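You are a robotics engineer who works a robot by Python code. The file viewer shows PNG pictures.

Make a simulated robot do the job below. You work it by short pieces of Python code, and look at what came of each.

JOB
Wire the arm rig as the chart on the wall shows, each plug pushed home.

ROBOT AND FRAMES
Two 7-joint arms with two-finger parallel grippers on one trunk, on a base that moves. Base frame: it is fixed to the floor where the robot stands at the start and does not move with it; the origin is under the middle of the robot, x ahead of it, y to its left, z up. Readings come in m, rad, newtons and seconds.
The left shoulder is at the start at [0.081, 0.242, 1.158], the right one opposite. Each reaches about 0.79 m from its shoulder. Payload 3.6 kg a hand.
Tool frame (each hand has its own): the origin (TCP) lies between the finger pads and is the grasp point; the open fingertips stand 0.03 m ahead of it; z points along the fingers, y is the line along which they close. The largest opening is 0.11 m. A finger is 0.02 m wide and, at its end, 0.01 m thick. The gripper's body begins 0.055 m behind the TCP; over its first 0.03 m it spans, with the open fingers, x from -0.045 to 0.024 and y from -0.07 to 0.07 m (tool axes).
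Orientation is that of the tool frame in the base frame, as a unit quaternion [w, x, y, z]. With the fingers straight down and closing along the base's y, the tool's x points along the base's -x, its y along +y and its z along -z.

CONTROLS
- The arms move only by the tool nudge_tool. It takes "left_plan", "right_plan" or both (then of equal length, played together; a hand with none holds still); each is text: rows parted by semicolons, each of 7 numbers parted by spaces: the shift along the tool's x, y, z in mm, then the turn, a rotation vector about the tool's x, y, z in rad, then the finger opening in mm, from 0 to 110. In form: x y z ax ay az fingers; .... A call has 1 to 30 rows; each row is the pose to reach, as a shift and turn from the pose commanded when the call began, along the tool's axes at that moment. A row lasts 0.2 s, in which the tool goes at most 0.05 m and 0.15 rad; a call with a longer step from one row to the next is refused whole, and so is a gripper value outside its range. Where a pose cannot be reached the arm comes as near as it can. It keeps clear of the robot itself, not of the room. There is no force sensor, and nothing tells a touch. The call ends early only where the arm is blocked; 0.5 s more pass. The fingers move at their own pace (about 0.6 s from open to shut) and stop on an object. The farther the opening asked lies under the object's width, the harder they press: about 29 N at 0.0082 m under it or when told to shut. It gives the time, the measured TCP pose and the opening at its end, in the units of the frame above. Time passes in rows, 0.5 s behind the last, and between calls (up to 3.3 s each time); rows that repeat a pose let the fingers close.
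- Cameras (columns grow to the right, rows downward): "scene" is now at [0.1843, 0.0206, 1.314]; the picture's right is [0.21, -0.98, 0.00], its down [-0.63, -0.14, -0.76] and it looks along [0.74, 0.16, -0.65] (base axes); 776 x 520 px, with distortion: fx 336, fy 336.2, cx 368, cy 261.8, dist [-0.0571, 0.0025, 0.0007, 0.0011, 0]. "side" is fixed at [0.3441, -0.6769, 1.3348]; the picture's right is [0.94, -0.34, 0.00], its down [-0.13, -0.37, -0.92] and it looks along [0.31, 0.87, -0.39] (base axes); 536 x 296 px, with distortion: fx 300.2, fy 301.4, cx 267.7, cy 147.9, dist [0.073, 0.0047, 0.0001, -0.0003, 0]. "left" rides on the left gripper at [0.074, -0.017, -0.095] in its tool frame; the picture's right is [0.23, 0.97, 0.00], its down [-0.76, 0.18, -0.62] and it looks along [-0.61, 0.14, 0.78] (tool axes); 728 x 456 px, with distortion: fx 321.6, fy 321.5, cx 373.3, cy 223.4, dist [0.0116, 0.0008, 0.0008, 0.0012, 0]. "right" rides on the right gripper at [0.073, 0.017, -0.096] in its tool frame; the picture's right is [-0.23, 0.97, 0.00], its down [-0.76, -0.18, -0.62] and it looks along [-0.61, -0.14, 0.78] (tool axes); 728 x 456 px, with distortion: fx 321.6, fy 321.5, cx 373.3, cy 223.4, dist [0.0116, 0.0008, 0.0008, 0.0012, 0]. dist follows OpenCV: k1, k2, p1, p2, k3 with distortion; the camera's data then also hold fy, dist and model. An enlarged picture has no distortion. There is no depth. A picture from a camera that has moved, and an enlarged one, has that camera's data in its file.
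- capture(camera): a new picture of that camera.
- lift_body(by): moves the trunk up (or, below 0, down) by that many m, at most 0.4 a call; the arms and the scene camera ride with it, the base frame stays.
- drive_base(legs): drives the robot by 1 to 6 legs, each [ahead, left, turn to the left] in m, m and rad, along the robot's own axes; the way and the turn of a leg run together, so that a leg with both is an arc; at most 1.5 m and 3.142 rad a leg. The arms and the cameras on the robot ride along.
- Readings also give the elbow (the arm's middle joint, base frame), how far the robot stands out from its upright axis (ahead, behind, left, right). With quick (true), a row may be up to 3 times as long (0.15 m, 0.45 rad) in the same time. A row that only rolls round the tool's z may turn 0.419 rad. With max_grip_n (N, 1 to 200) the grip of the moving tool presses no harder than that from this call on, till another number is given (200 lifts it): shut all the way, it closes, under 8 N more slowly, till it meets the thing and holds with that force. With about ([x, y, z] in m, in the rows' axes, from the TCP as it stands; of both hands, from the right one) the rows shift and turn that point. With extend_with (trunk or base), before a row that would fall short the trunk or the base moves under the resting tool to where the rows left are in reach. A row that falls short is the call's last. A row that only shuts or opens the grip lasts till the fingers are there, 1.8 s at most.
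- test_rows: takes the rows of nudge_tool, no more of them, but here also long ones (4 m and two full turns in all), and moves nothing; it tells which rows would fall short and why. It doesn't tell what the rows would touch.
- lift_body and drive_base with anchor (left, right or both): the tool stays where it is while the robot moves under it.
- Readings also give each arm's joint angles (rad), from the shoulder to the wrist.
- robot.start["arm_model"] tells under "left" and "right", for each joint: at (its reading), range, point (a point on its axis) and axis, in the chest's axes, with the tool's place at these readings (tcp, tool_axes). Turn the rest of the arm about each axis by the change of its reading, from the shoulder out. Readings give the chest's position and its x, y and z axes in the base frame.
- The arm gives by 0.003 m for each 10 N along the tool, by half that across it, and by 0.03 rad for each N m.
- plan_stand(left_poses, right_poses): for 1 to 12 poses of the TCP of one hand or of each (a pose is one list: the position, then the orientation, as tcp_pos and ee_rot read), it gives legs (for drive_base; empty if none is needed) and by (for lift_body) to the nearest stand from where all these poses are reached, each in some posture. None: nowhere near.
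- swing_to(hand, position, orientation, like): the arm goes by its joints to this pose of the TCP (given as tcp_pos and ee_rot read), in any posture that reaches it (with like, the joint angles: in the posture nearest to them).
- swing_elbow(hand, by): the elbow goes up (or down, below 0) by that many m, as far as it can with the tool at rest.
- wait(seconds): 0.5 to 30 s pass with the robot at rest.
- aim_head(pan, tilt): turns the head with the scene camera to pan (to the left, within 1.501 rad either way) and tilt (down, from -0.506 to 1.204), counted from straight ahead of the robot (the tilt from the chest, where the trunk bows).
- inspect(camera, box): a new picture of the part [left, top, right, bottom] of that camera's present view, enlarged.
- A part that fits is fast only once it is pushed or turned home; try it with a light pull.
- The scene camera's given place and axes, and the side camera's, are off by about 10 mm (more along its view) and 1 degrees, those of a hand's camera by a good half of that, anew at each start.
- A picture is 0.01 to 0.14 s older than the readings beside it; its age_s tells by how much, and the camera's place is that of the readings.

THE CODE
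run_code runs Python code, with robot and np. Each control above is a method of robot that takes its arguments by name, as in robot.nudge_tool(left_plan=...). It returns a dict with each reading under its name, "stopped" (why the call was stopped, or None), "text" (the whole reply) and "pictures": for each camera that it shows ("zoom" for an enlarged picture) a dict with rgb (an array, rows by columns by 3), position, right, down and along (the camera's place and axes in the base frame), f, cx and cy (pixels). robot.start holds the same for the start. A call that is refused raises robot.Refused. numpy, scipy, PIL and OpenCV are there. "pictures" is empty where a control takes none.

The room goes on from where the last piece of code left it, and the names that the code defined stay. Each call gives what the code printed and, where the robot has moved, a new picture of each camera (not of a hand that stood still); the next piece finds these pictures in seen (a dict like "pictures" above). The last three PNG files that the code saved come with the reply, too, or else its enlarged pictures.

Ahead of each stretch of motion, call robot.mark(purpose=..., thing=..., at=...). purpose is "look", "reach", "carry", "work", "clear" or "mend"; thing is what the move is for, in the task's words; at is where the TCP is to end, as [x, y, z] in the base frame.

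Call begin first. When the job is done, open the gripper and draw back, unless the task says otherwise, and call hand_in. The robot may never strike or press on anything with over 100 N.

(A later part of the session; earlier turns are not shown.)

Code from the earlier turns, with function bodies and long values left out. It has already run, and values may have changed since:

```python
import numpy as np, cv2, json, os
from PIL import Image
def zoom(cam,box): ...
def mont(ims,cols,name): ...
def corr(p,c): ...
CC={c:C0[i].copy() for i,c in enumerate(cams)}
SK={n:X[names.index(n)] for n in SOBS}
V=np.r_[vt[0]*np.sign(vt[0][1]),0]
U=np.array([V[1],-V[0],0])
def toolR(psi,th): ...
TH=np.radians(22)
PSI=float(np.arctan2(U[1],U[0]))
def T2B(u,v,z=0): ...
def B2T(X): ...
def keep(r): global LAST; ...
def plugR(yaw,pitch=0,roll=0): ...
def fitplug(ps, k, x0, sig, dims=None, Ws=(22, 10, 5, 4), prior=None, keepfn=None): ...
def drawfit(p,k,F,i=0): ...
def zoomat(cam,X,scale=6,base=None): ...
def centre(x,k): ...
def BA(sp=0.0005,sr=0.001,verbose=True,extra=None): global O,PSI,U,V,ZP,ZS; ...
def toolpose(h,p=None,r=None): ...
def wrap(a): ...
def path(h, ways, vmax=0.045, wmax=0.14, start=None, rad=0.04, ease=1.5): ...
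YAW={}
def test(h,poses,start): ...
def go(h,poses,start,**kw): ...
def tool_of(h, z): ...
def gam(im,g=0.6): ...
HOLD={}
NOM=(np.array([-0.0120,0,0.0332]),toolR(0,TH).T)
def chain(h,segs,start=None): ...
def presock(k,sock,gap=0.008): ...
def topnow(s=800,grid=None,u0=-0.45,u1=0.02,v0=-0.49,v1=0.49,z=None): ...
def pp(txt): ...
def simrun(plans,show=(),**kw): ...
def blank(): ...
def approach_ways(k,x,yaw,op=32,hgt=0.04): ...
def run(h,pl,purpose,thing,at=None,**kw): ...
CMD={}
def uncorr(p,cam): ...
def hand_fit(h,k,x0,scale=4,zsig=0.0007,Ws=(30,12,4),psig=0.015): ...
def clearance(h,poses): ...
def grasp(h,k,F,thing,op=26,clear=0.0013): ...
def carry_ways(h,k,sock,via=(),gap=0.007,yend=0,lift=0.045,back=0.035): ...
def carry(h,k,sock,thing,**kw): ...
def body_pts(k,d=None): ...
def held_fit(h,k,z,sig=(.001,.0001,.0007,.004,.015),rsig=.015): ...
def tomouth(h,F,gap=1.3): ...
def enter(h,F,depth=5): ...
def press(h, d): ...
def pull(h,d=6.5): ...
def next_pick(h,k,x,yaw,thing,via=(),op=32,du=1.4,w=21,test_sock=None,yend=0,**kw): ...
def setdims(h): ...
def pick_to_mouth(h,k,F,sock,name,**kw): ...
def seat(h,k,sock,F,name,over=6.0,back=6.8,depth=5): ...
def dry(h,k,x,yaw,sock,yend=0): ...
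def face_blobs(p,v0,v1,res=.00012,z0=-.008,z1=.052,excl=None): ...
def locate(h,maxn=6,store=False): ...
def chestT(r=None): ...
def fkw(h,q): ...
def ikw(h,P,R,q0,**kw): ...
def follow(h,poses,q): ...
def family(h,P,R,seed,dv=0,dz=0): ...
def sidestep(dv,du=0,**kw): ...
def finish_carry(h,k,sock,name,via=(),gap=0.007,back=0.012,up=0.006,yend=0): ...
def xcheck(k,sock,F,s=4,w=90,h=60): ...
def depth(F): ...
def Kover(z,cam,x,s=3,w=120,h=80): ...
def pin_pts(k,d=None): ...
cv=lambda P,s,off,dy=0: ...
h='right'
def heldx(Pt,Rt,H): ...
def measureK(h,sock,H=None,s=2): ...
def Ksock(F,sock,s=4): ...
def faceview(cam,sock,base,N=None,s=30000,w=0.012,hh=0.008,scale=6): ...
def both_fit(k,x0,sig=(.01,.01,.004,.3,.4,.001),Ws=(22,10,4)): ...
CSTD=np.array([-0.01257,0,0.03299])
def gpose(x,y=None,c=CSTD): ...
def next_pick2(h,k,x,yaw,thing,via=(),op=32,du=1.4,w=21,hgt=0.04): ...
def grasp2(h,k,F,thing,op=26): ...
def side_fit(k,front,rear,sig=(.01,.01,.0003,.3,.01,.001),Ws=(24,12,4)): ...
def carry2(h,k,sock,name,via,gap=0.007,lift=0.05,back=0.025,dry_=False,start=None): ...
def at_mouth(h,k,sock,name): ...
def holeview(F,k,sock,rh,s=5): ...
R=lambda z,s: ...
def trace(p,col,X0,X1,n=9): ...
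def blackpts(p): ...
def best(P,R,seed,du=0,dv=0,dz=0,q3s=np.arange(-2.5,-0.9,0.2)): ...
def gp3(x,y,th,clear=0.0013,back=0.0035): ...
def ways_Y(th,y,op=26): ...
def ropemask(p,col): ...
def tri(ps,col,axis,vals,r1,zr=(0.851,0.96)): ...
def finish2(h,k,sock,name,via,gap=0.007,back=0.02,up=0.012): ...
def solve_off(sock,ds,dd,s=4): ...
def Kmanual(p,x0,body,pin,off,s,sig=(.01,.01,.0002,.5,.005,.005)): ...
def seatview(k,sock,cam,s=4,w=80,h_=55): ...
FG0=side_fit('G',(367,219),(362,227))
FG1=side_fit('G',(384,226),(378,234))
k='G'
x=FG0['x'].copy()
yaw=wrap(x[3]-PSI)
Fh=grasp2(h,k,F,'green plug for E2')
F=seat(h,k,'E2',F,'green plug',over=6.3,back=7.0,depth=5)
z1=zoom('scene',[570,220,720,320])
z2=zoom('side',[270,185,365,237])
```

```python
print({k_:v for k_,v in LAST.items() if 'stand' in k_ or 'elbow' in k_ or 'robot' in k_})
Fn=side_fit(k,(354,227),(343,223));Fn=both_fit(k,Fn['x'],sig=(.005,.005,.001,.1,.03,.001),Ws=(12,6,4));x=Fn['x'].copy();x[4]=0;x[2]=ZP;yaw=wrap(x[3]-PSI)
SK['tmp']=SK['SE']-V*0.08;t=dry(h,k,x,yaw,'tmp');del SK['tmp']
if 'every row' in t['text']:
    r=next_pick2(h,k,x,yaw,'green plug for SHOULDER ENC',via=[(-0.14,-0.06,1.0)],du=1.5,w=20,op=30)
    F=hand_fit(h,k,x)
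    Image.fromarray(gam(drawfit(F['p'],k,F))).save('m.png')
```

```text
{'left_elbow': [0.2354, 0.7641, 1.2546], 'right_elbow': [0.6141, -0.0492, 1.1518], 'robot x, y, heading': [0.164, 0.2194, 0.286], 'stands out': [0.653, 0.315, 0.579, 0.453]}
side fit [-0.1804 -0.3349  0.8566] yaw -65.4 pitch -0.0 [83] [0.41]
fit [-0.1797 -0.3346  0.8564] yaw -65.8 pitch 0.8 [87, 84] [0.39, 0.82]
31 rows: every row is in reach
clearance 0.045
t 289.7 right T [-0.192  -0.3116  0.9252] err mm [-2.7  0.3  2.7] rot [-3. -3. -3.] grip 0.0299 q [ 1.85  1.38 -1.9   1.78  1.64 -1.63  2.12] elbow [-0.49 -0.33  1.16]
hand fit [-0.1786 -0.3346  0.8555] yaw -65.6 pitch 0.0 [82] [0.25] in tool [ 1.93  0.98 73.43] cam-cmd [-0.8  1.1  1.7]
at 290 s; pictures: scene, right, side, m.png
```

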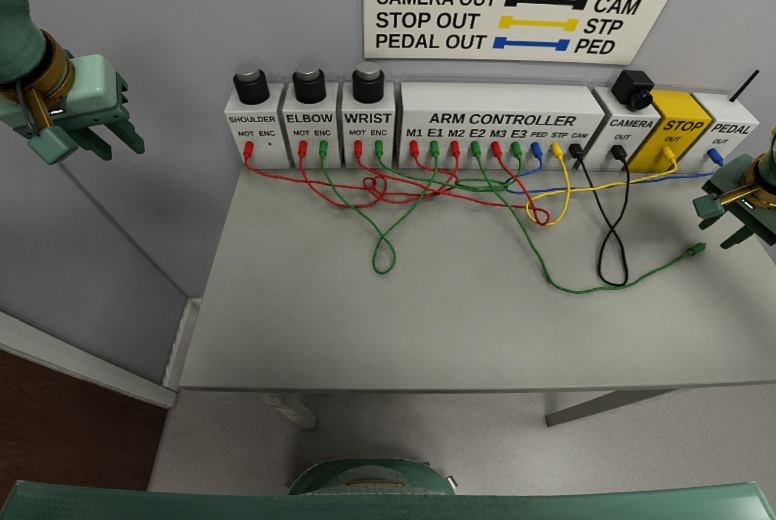

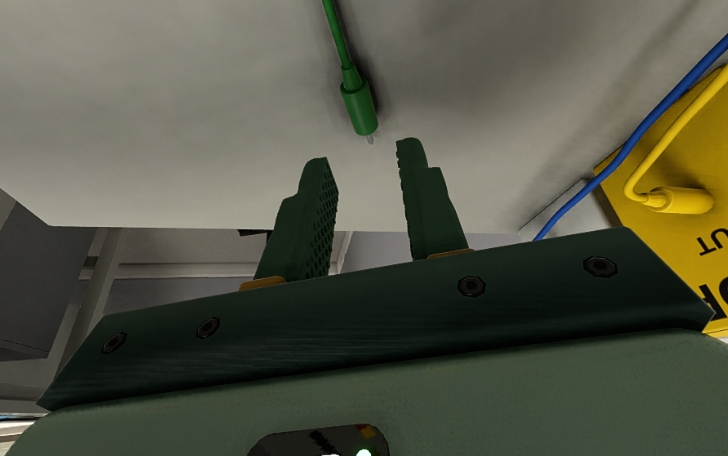

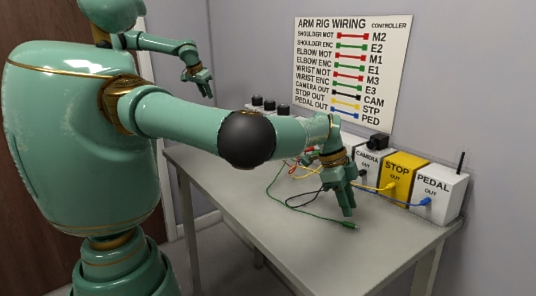

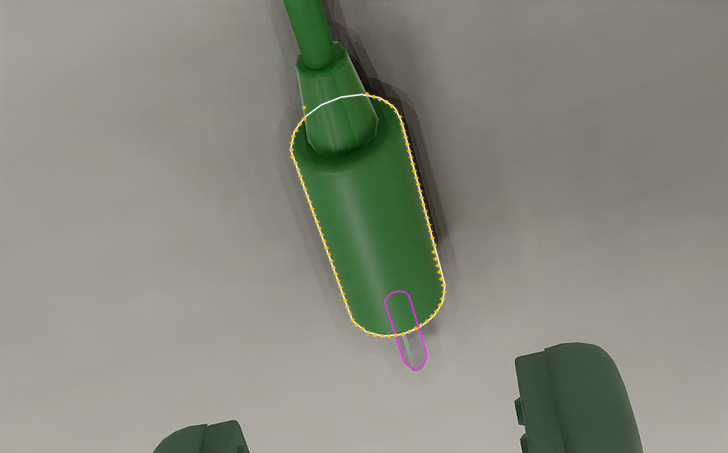

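```python
F['x'][4]=0;dv=F['x'][:3]-np.array(F['p']['position']);F['x'][:3]-=dv/np.linalg.norm(dv)*0.0006
Fh=grasp2(h,k,F,'green plug for SHOULDER ENC')
if 0.0118<LAST[h+'_grip_width']<0.014:
    HOLD[h]=((Fh['c']+CSTD)/2,NOM[1]);P0=toolpose(h)[0]
    pl=path(h,[(P0+[0,0,0.012],YAW[h],TH,0),(P0+[0,0,0.07],None,None,0),(T2B(-0.24,-0.19,0.995),PSI-0.8,TH,0),(T2B(-0.25,0.0,1.005),PSI-0.35,TH,0),(T2B(-0.225,0.15,1.005),PSI-0.05,TH,0),(T2B(-0.16,0.25,1.0),PSI,TH,0)],vmax=0.04,ease=2)
    print('clearance',clearance(h,pl[0]))
    r=run(h,pl,'carry','green plug to SHOULDER ENC',at=presock(k,'SE'))
    if r and not r['stopped']: sidestep(0.082)
z1=zoom('scene',[330,130,600,311]);z2=zoom('side',[195,110,325,182])
mont([R(z1,1.15),R(z2,1.65)],2,'m.png')
```

```text
t 291.4 right T [-0.1898 -0.3136  0.8833] err mm [-0.8 -1.6  0.8] rot [ 2.  4. -3.] grip 0.0121 q [ 1.84  1.34 -2.02  1.73  1.56 -1.46  2.1 ] elbow [-0.48 -0.32  1.16]
expected [-12.29  -0.    33.67] held [-12.86   0.14  34.49] pitch 0.79 [36] [0.55]
clearance 0.0840837568318713
t 295.8 right T [-0.1607  0.2503  0.9984] err mm [-0.7  0.1 -1.6] rot [-2. -7. -5.] grip 0.0001 q [ 1.89  0.12 -1.7   1.69  1.85 -1.74  2.14] elbow [-0.27 -0.04  1.21]
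t 297.3 None base [-0.6552  0.2976  0.    ] heading -0.0013
at 297 s; pictures: scene, right, left, side, m.png
```

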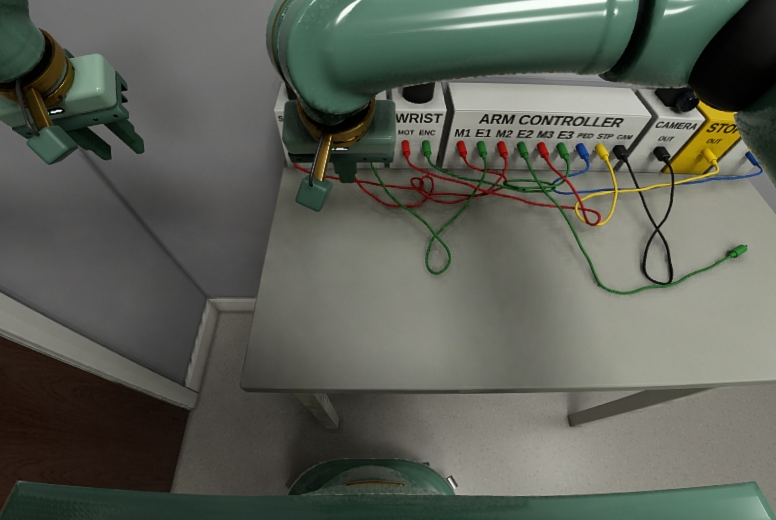

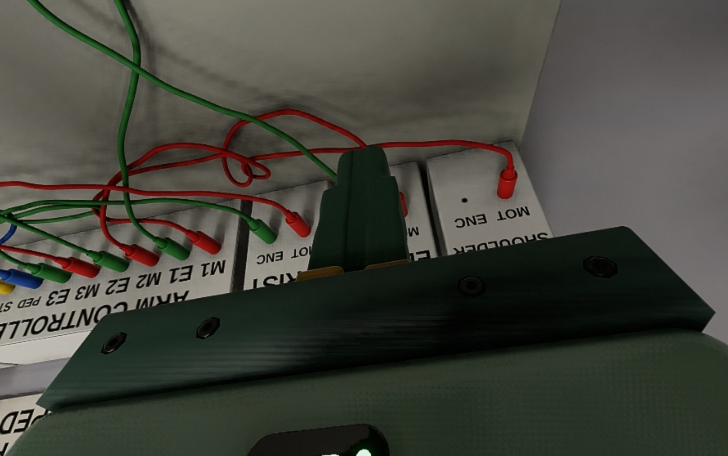

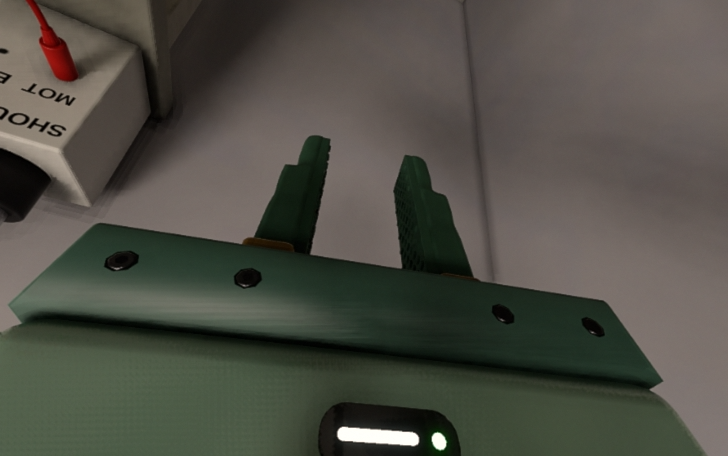

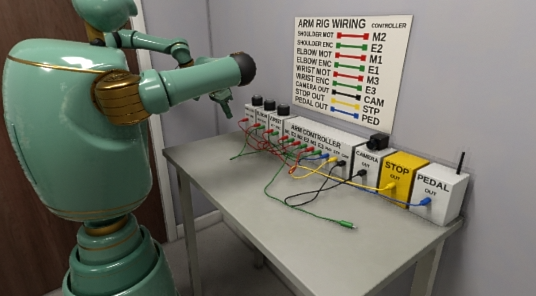

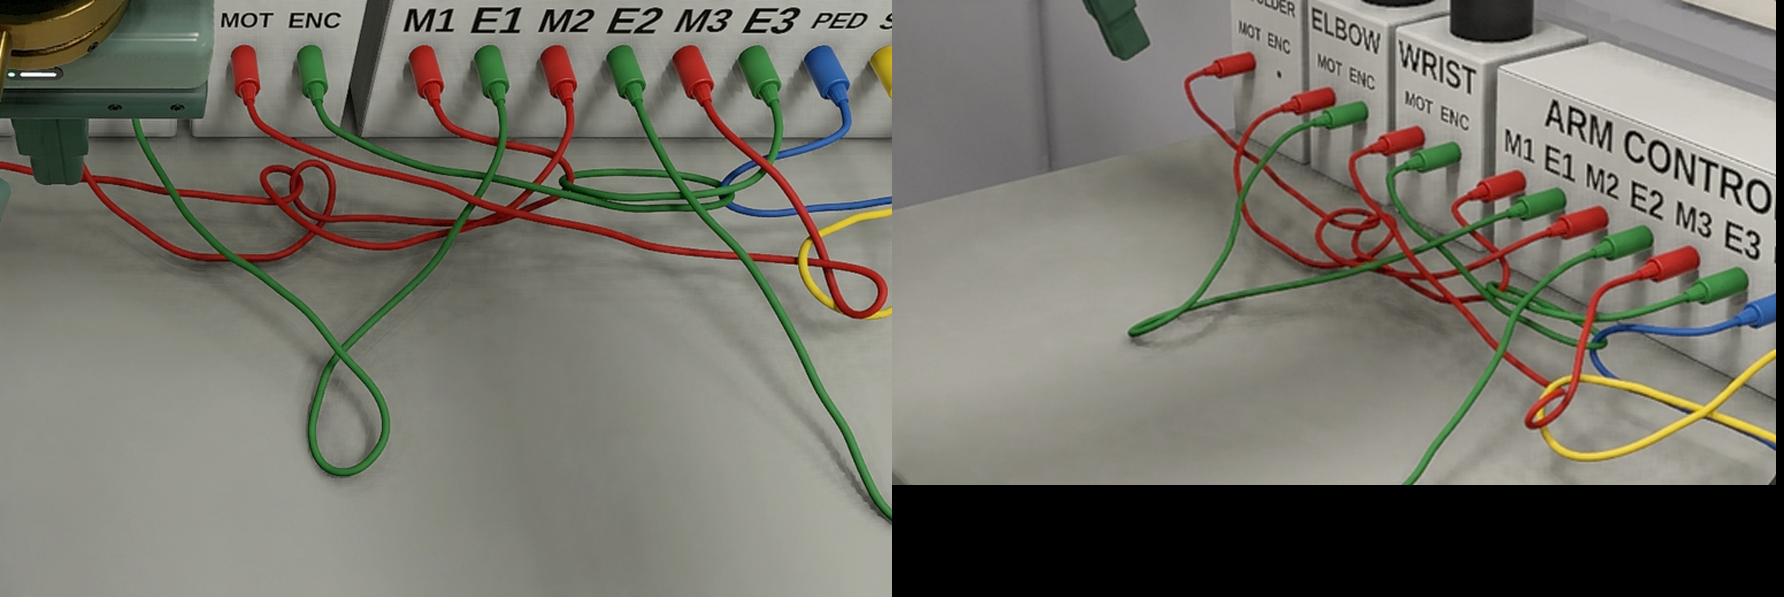

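```python
Fn=side_fit(k,(353,227),(342,223));Fn=both_fit(k,Fn['x'],sig=(.005,.005,.001,.1,.03,.001),Ws=(12,6,4));x=Fn['x'].copy();x[4]=0;x[2]=ZP;yaw=wrap(x[3]-PSI)
G,y,th=gpose(x,PSI+yaw);P0=toolpose(h)[0]
ways=[(T2B(-0.2,0.1,1.0),None,None,30),(G+[0,0,0.085]+V*0.03,y+0.1,th,30),(G+[0,0,0.04],y,th,30)]
S=presock(k,'SE')
t=test(h,*chain(h,[ways,[(G,y,th,26)],[(G+[0,0,.07],None,None,0),(T2B(-0.25,0.0,1.005),PSI-0.35,TH,0),(T2B(-0.16,0.34,1.0),PSI,TH,0),(S-U*0.02+[0,0,.02],PSI,TH,0),(S+U*0.028,PSI,TH,0)]]))
if 'every row' in t['text']:
    pl=path(h,ways,ease=2);r=run(h,pl,'mend','green plug for SHOULDER ENC',G)
    F=hand_fit(h,k,x,zsig=0.0015)
    Image.fromarray(gam(drawfit(F['p'],k,F))).save('a.png')
```

```text
side fit [-0.1834 -0.3298  0.8566] yaw -64.5 pitch -0.0 [83] [0.4]
fit [-0.1824 -0.3292  0.8566] yaw -65.4 pitch 2.4 [85, 83] [0.58, 1.05]
42 rows: every row is in reach
t 301.1 right T [-0.1909 -0.3071  0.9209] err mm [ 1.3  0.6 -1.6] rot [ 2.  7. -0.] grip 0.0302 q [ 1.78  1.42 -1.84  1.55  1.64 -1.49  1.8 ] elbow [-0.5  -0.25  1.16]
hand fit [-0.1818 -0.3294  0.8564] yaw -65.3 pitch 0.0 [81] [0.25] in tool [ 2.16 -1.96 68.82] cam-cmd [ 2.6  0.9 -1.4]
at 301 s; pictures: scene, right, side, m.png, a.png
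```

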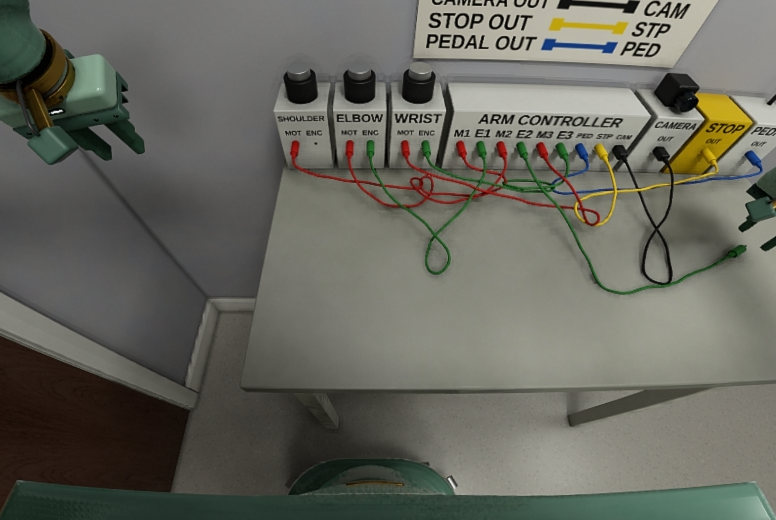

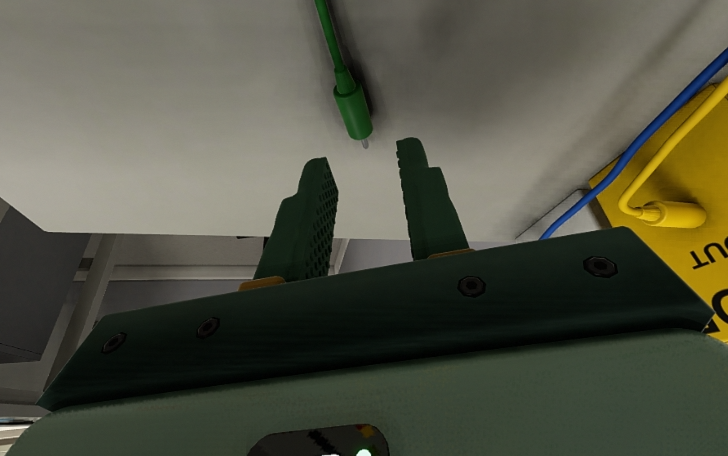

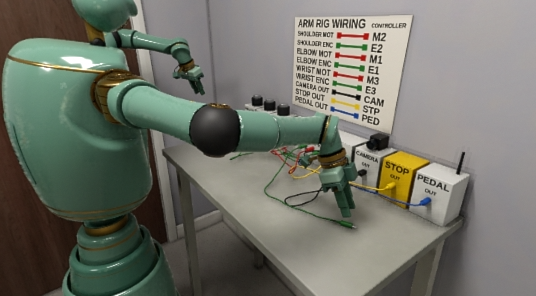

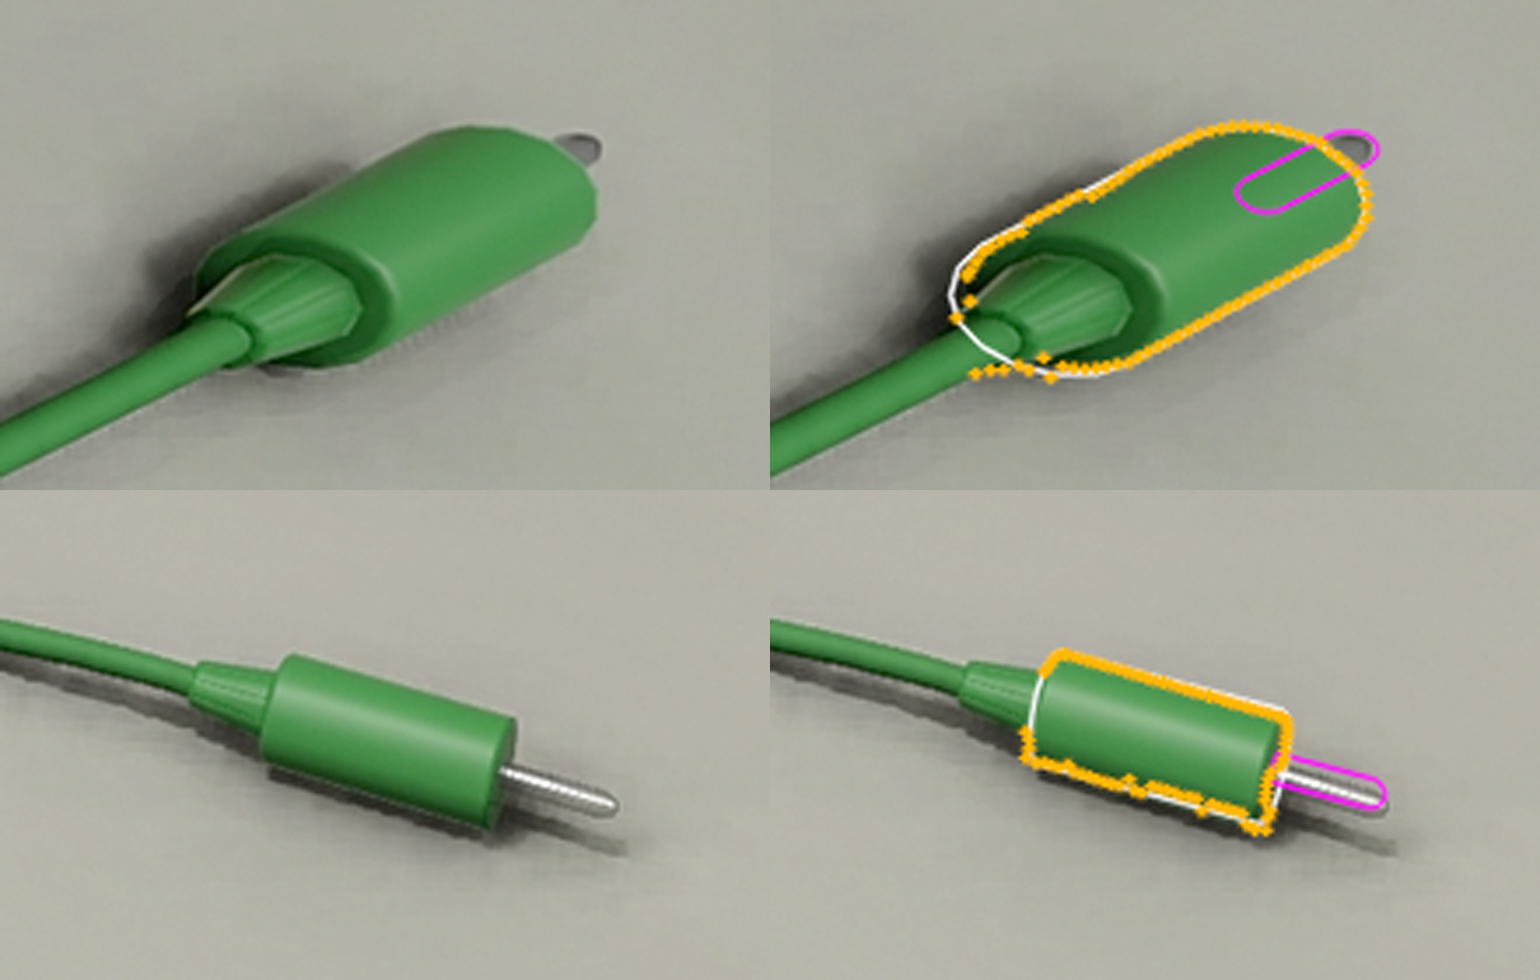

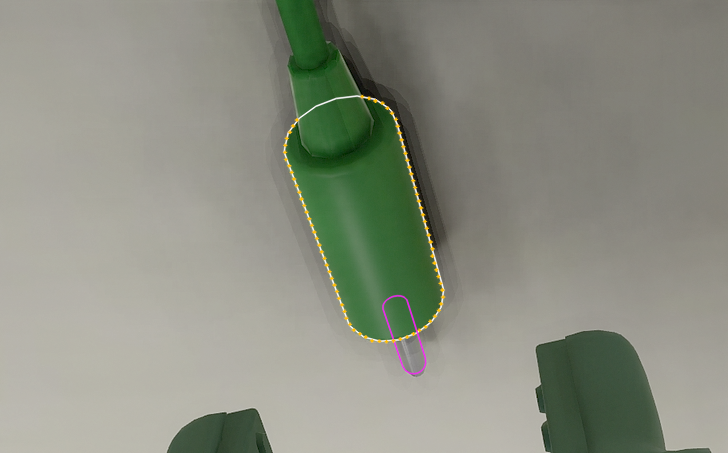

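```python
X=F['x'].copy();X[4]=0;st=F['st'];G,y,th=gpose(X,YAW[h]+wrap(X[3]-YAW[h]));G[2]-=0.0007;Rg=toolR(y,th)
poses,_=path(h,[(G+[0,0,0.018],y,th,26),(G,y,th,26)],start=st,vmax=0.018);poses+=[poses[-1][:2]+(0,y)]
robot.mark(purpose='mend',thing='green plug for SHOULDER ENC',at=G.tolist());r=go(h,poses,st);CMD[h]=poses[-1][:2]
HOLD[h]=(Rg.T@(X[:3]-G),Rg.T@plugR(X[3],0,0));cexp=HOLD[h][0].copy()
base=robot.capture(camera=h)['pictures'][h];Pt,Rt=tool_of(h,base)
z=zoomat(h,Pt+Rt@(HOLD[h][0]-0.006*HOLD[h][1][:,0]),4.5,base);Fh=held_fit(h,k,z,sig=(.0012,.0001,.0008,.004,.03))
print('expected',(cexp*1000).round(2),'held',(Fh['c']*1000).round(2),'pitch %.2f'%np.degrees(Fh['x'][4]),Fh['n'],Fh['med'])
Image.fromarray(gam(drawfit(Fh['p'],k,Fh),.6)).save('m.png')
```

```text
t 302.8 right T [-0.1943 -0.3076  0.8828] err mm [-2.3 -0.7  1.3] rot [-4. -4.  1.] grip 0.0128 q [ 1.74  1.4  -1.93  1.52  1.55 -1.34  1.8 ] elbow [-0.5  -0.25  1.16]
expected [-12.83  -0.    32.34] held [-13.17   0.19  34.08] pitch 0.78 [39] [0.8]
at 303 s; pictures: scene, right, side, m.png
```

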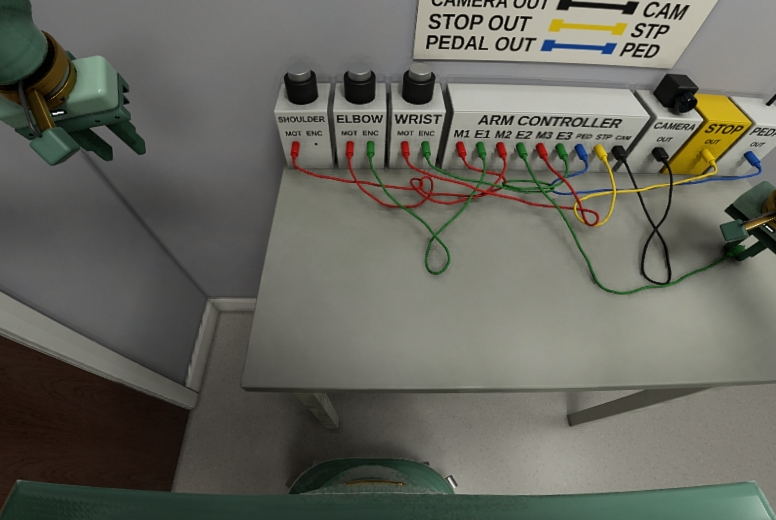

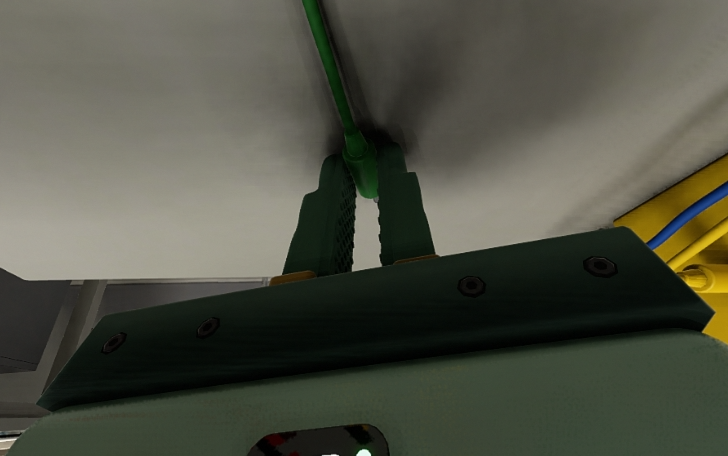

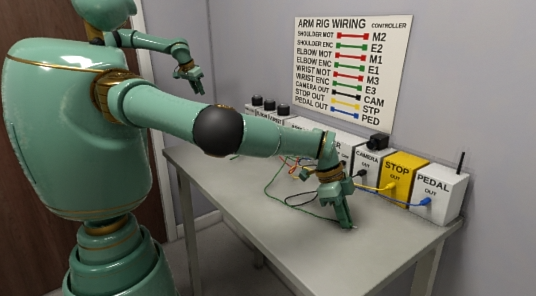

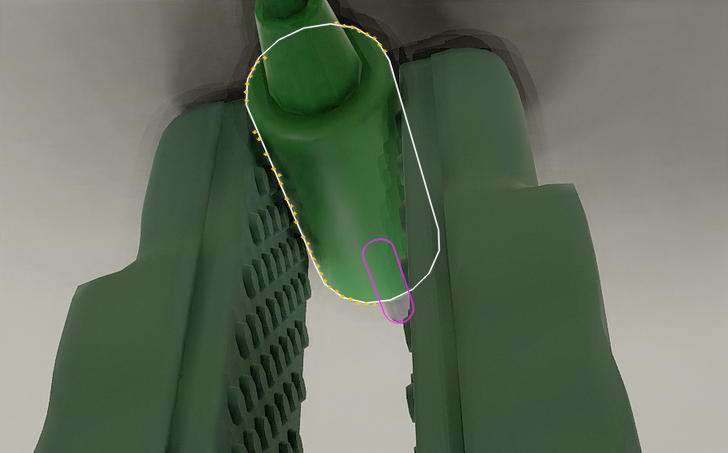

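```python
HOLD[h]=((Fh['c']+cexp)/2,NOM[1]);P0=toolpose(h)[0]
pl=path(h,[(P0+[0,0,0.012],YAW[h],TH,0),(P0+[0,0,0.07],None,None,0),(T2B(-0.24,-0.19,0.995),PSI-0.8,TH,0),(T2B(-0.25,0.0,1.005),PSI-0.35,TH,0),(T2B(-0.235,0.17,1.005),PSI-0.05,TH,0),(T2B(-0.15,0.335,0.995),PSI,TH,0)],vmax=0.04,ease=2.5)
if 'every row' in test(h,*pl)['text']:
    robot.mark(purpose='carry',thing='green plug to SHOULDER ENC',at=presock(k,'SE').tolist())
    r=go(h,pl[0][:4],pl[1])
    if 0.012<r[h+'_grip_width']<0.014 and not r['stopped']:
        r=go(h,pl[0][4:],pl[0][3][:2]);CMD[h]=pl[0][-1][:2]
z1=zoom('scene',[330,130,600,311]);z2=zoom('side',[195,110,325,182])
mont([R(z1,1.15),R(z2,1.65)],2,'m.png')
```

```text
21 rows: every row is in reach
t 304.2 right T [-0.2101 -0.2656  0.9669] err mm [ 0.9 -0.4 -1.2] rot [ 3. -0. -1.] grip 0.0128 q [ 1.88  1.53 -1.78  1.8   1.69 -1.64  1.76] elbow [-0.53 -0.26  1.17]
t 308.1 right T [-0.149   0.3355  0.9946] err mm [ 0.8  0.8 -0.4] rot [1. 6. 0.] grip 0.0128 q [ 1.88  0.1  -1.7   1.63  1.85 -1.72  2.09] elbow [-0.27  0.05  1.2 ]
at 308 s; pictures: scene, right, side, m.png
```

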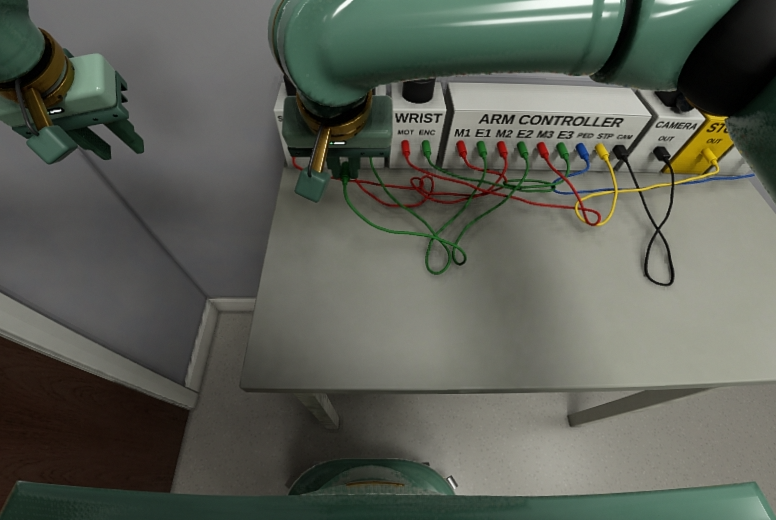

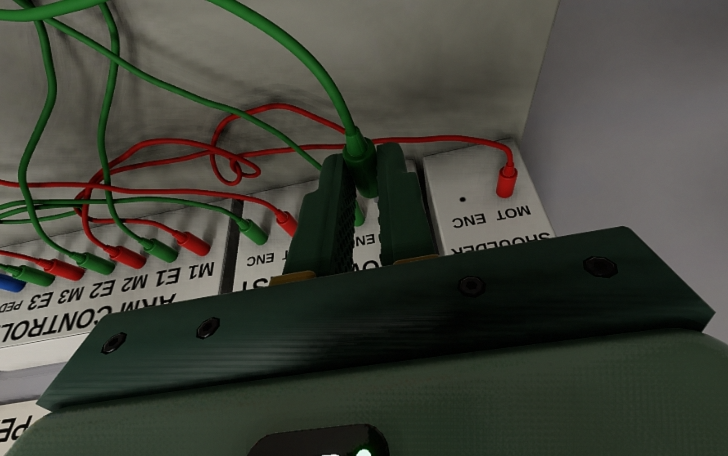

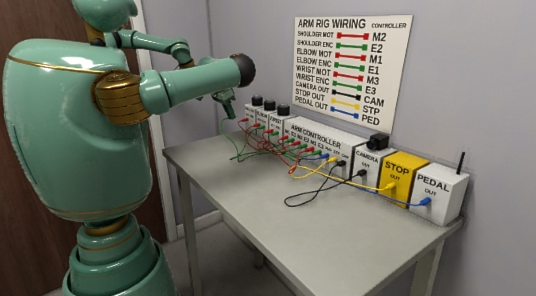

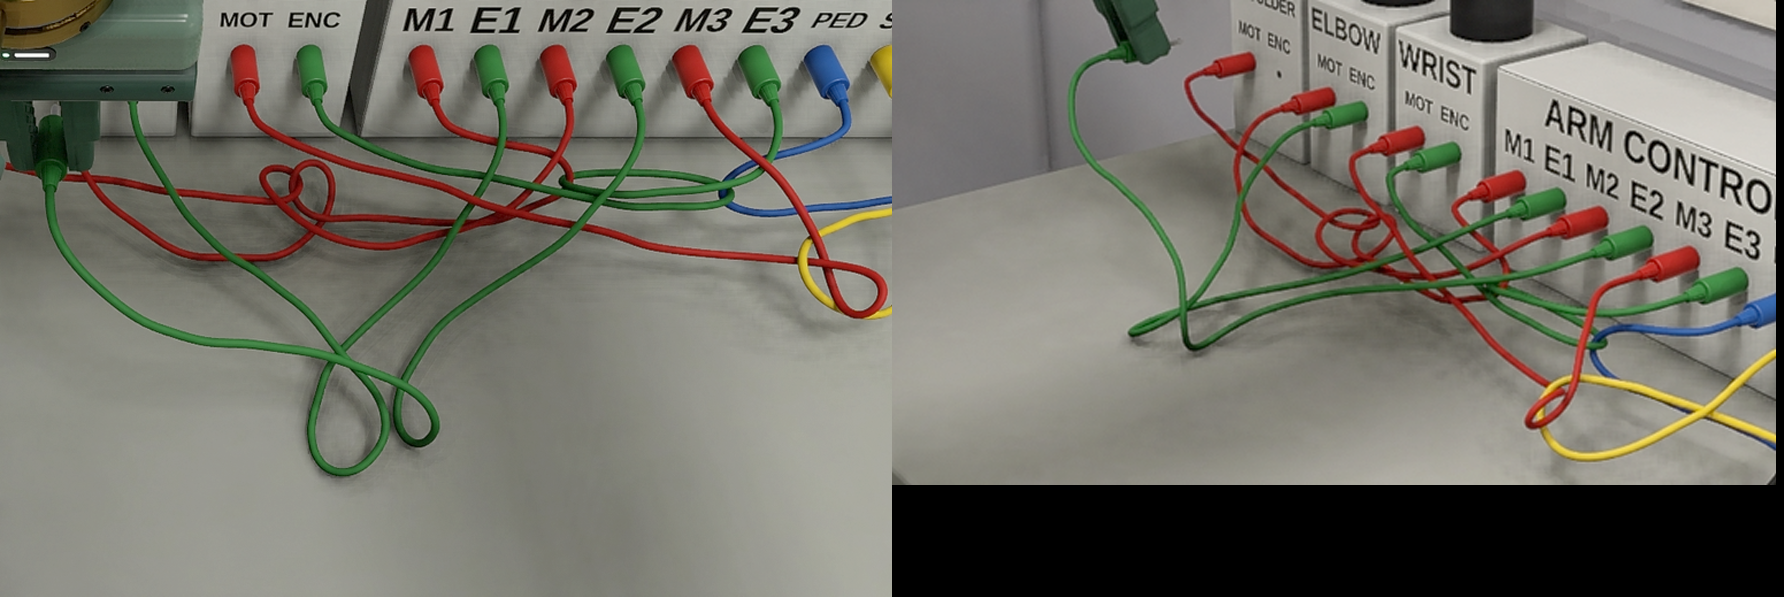

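```python
F=finish2(h,k,'SE','green plug',[],back=0.03,up=0.022)
mont(holeview(F,k,'SE',0.0021),2,'a.png');xcheck(k,'SE',F)
```

```text
clearance 0.031
t 310.1 right T [-0.0425  0.395   0.9384] err mm [ 2.3 -1.1  2.5] rot [-0. -7. -4.] grip 0.0128 q [ 1.67 -0.25 -1.66  0.8   1.67 -1.54  1.58] elbow [-0.29  0.16  1.14]
0 sockets 8 letters rms 0.48 N [-0.7 -1.6  0.3  0.3  0.1 -0.6] | in hand [-13.32   0.16  34.48] [39] [0.37] | pitch 0.40 yaw -0.46 roll 10.24 tip mm [-4.97 -2.84  1.46] face mm [-17.97  -2.74   1.37]
t 310.9 stopped None moved mm [ 3.7  3.9 -2.9] grip 0.0128
0 sockets 7 letters rms 0.45 N [-1.1 -2.  -0.3 -0.2  0.1 -0.4] | in hand [-13.34   0.15  34.49] [41] [0.45] | pitch 0.41 yaw -0.51 roll 10.20 tip mm [-2.26  0.42 -0.58] face mm [-15.26   0.54  -0.67]
at 311 s; pictures: scene, right, side, fit.png, a.png, m.png
```

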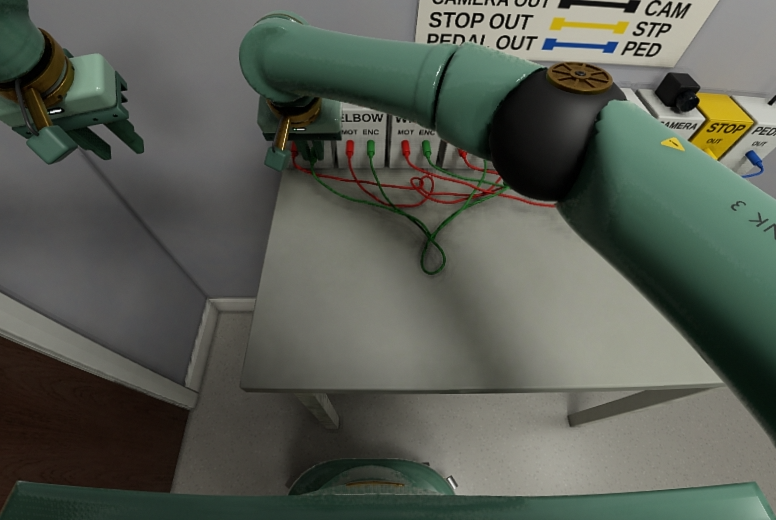

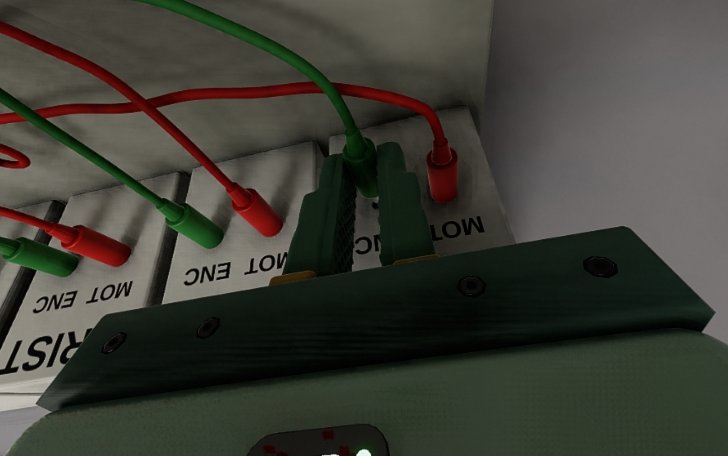

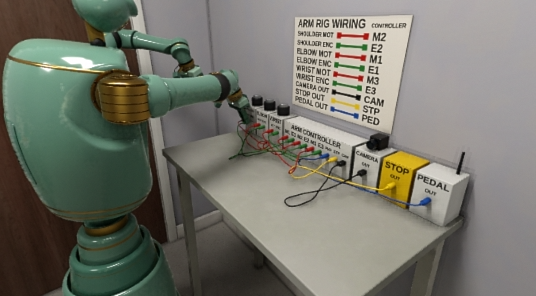

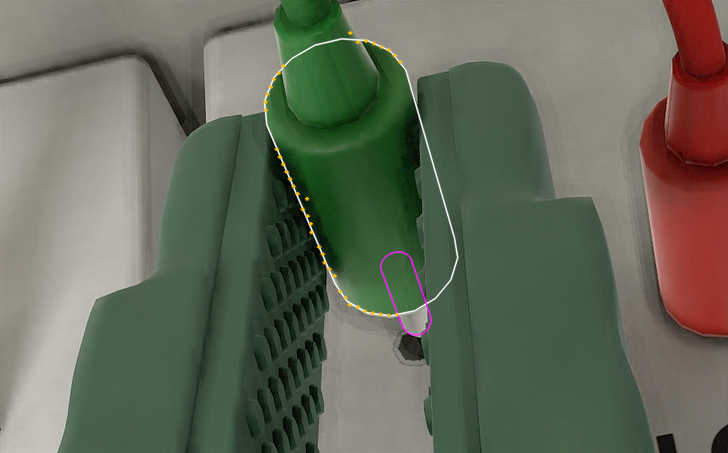

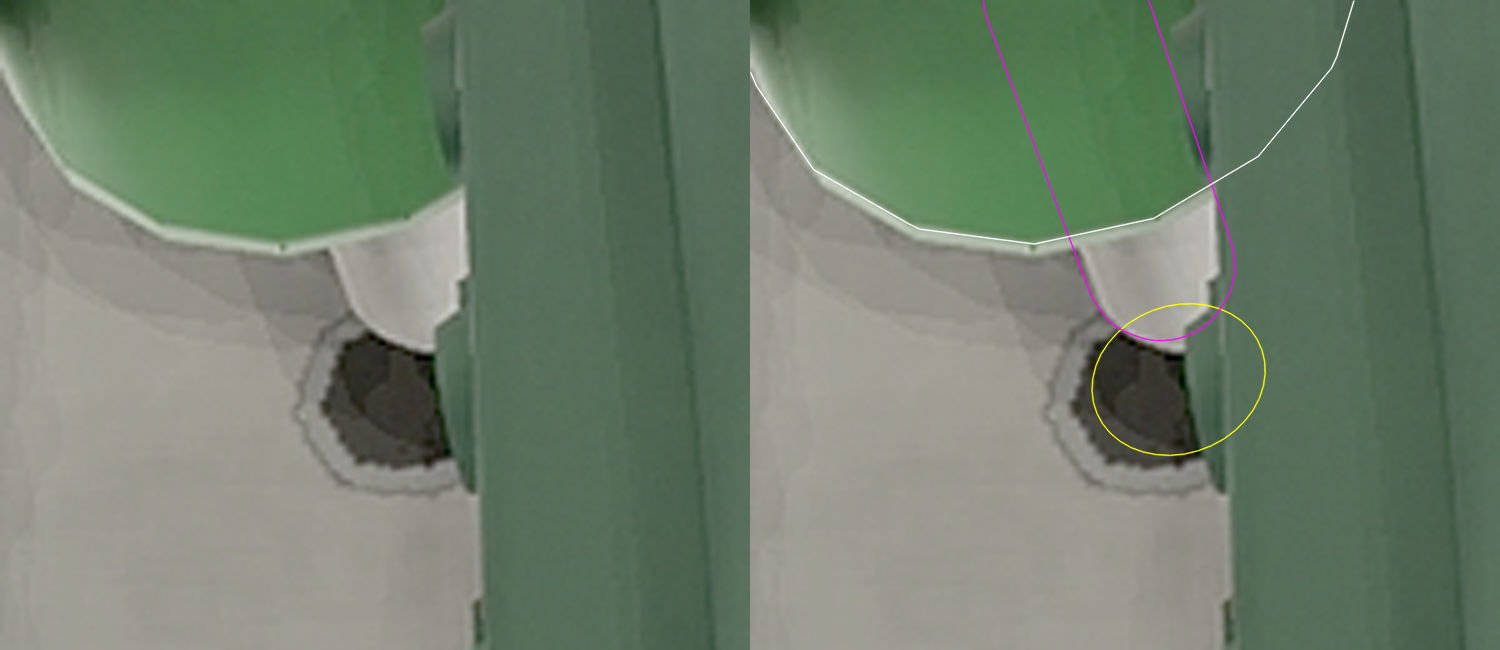

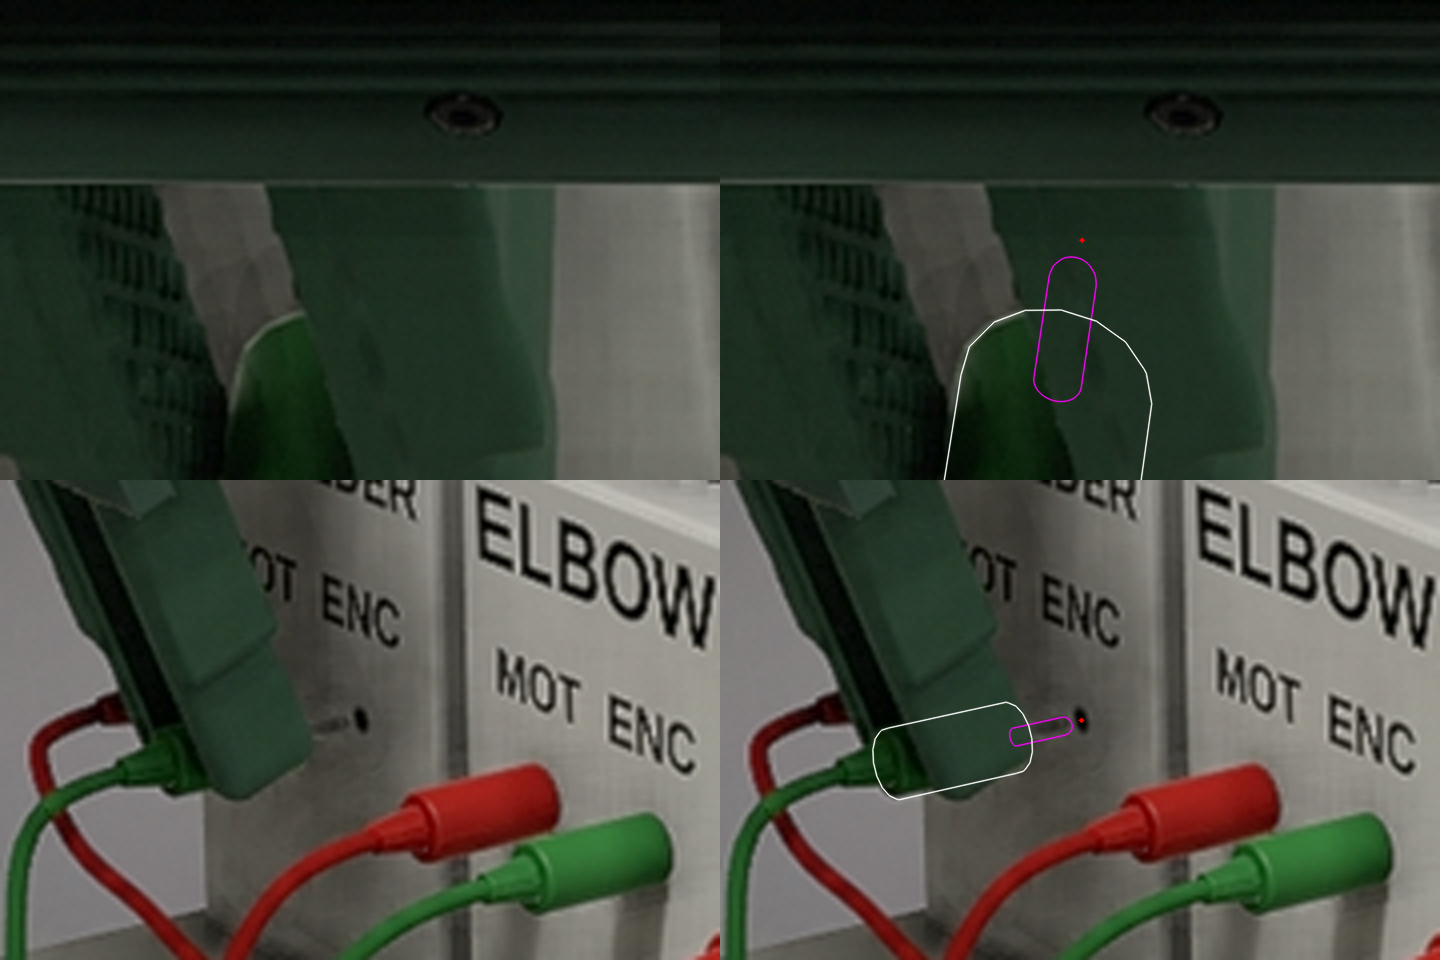

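```python
F['e']=np.array([-2.95,0.85,-0.1])/1000
F=seat(h,k,'SE',F,'green plug',over=6.5,back=7.2,depth=5);print(depth(F))
mont([seatview('G','SE','side'),seatview('G','SE','scene'),seatview('G','EE','side'),seatview('G','EE','scene')],2,'m.png')
```

```text
t 311.7 stopped None moved mm [ 4.8 -1.4 -0.6] grip 0.0128
0 sockets 9 letters rms 0.39 N [-1.1 -1.8  1.5 -0.5 -0.2 -0.4] | in hand [-13.42   0.17  34.07] [40] [0.43] | pitch 0.74 yaw -0.57 roll 11.43 tip mm [ 4.5  -0.59  0.06] face mm [-8.5  -0.46 -0.11]
t 313.1 stopped None moved mm [10.8  0.6  0.5] grip 0.0128
0 sockets 9 letters rms 0.39 N [-2.1 -0.8  0.7 -0.3 -0.  -0.5] | in hand [-13.41   0.16  34.22] [38] [0.74] | pitch 0.80 yaw -0.48 roll 15.12 tip mm [14.11 -0.37  0.15] face mm [ 1.12 -0.26 -0.04]
1.0516192084869003
at 313 s; pictures: scene, right, side, fit.png, m.png
```

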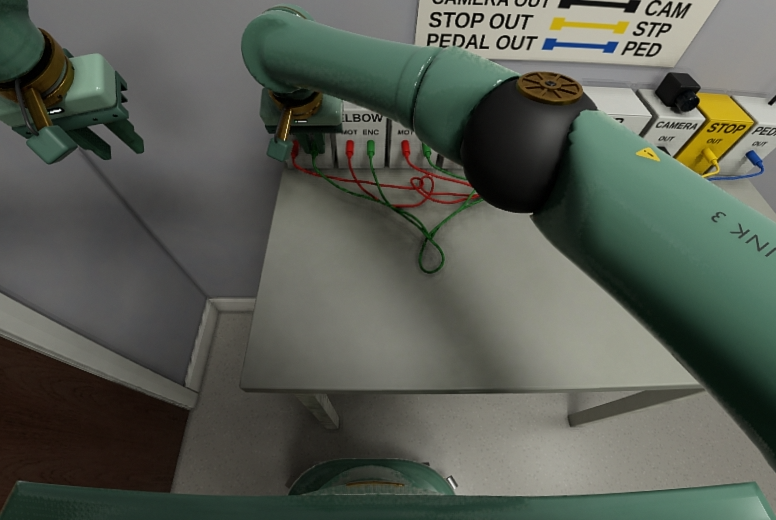

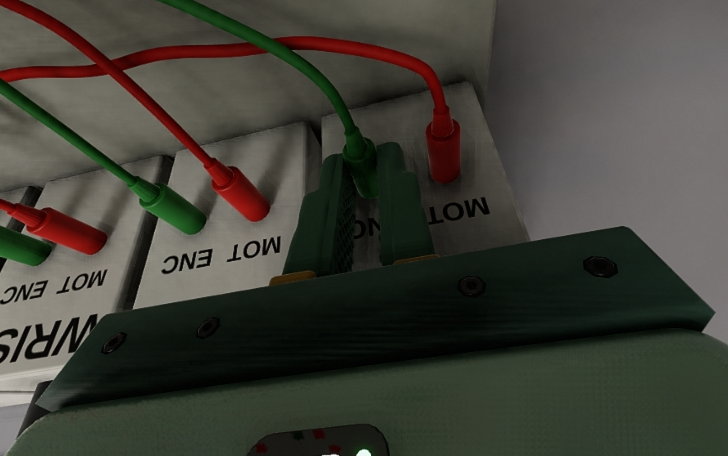

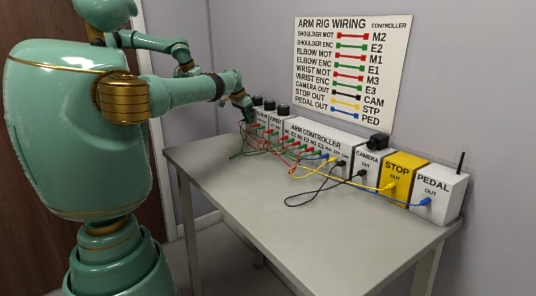

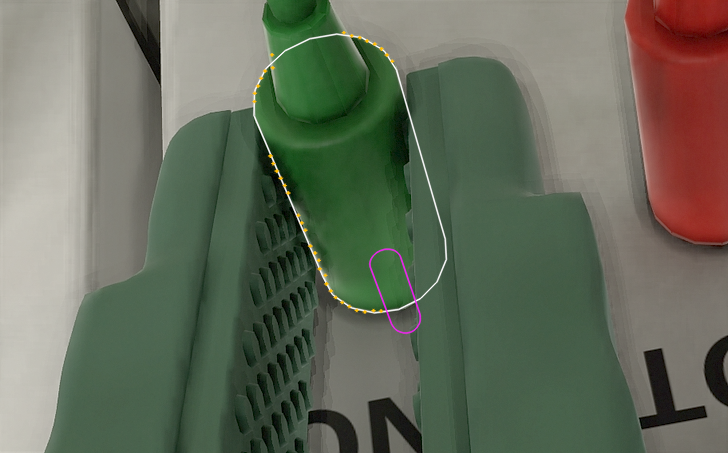

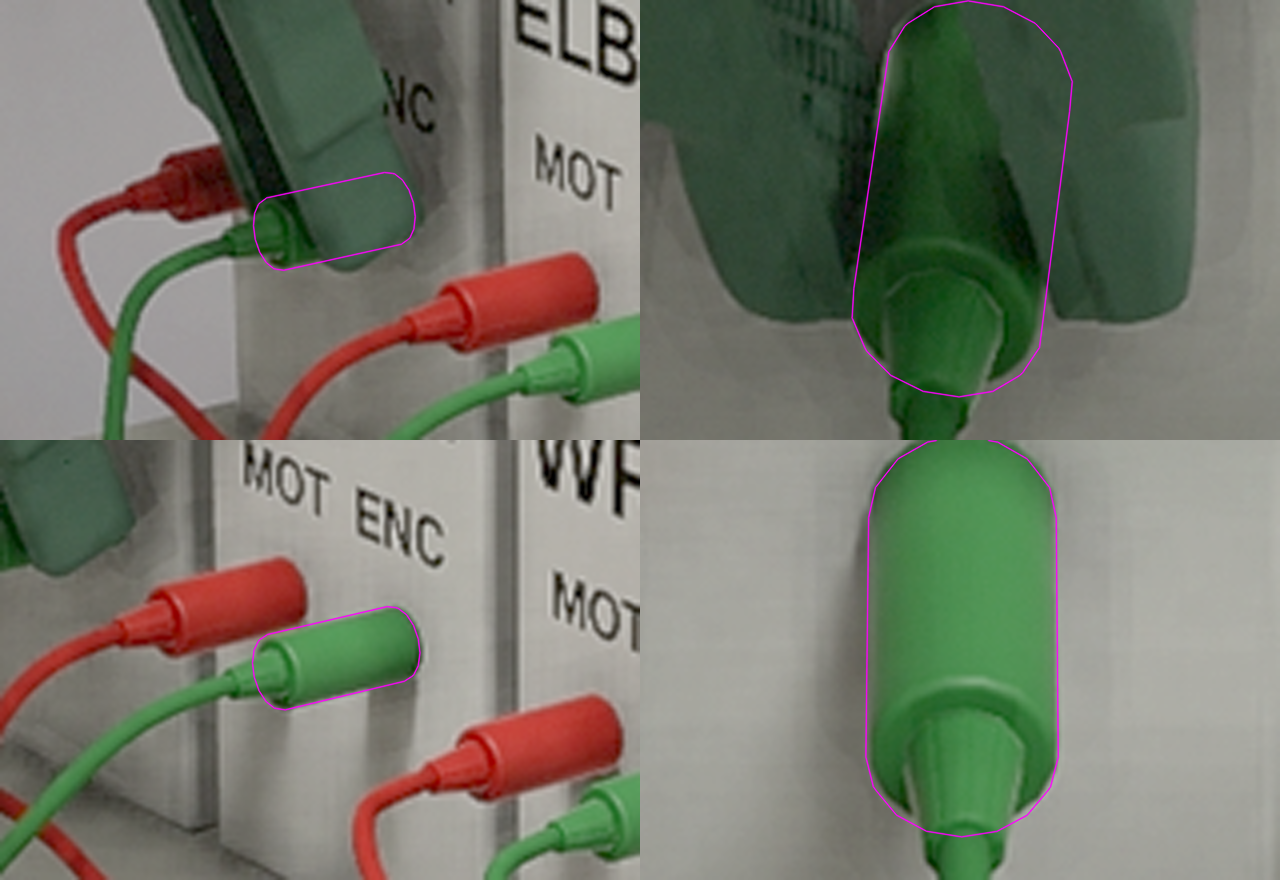

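```python
KIND=dict(SM='R',SE='G',EM='R',EE='G',WM='R',WE='G',M1='R',E1='G',M2='R',E2='G',M3='R',E3='G',PED='B',STP='Y',CAM='K',CO='K',SO='Y',PO='B')
def lab(im,t): im=np.ascontiguousarray(im);cv2.putText(im,t,(4,16),cv2.FONT_HERSHEY_SIMPLEX,0.55,(255,255,255),2);return im
def depths(cam):
    b=robot.capture(camera=cam)['pictures'][cam];out={}
    for n,kk in KIND.items():
        if kk=='K' or n=='SO': continue
        x0=np.r_[SK[n],PSI,0,0];p=corr(zoomat(cam,centre(x0,kk),6,b),CC[cam]);Ff=fitplug([p],kk,x0,(.003,.0002,.0002,.01,.01,.001),Ws=(8,4));out[n]=(round(B2T(Ff['x'][:3])[0]*1000,2),Ff['n'][0])
    return out
print(depths('side'))
mont([lab(seatview(kk,n,'side',s=2,w=75,h_=50),n) for n,kk in KIND.items()],6,'m.png')
```

```text
{'SM': (np.float64(0.84), 40), 'SE': (np.float64(0.37), 45), 'EM': (np.float64(0.49), 87), 'EE': (np.float64(0.55), 87), 'WM': (np.float64(0.61), 87), 'WE': (np.float64(0.52), 87), 'M1': (np.float64(0.79), 87), 'E1': (np.float64(0.56), 87), 'M2': (np.float64(0.36), 87), 'E2': (np.float64(0.45), 87), 'M3': (np.float64(0.48), 87), 'E3': (np.float64(0.3), 87), 'PED': (np.float64(0.46), 87), 'STP': (np.float64(0.41), 86), 'PO': (np.float64(0.21), 86)}
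at 313 s; pictures: m.png
```

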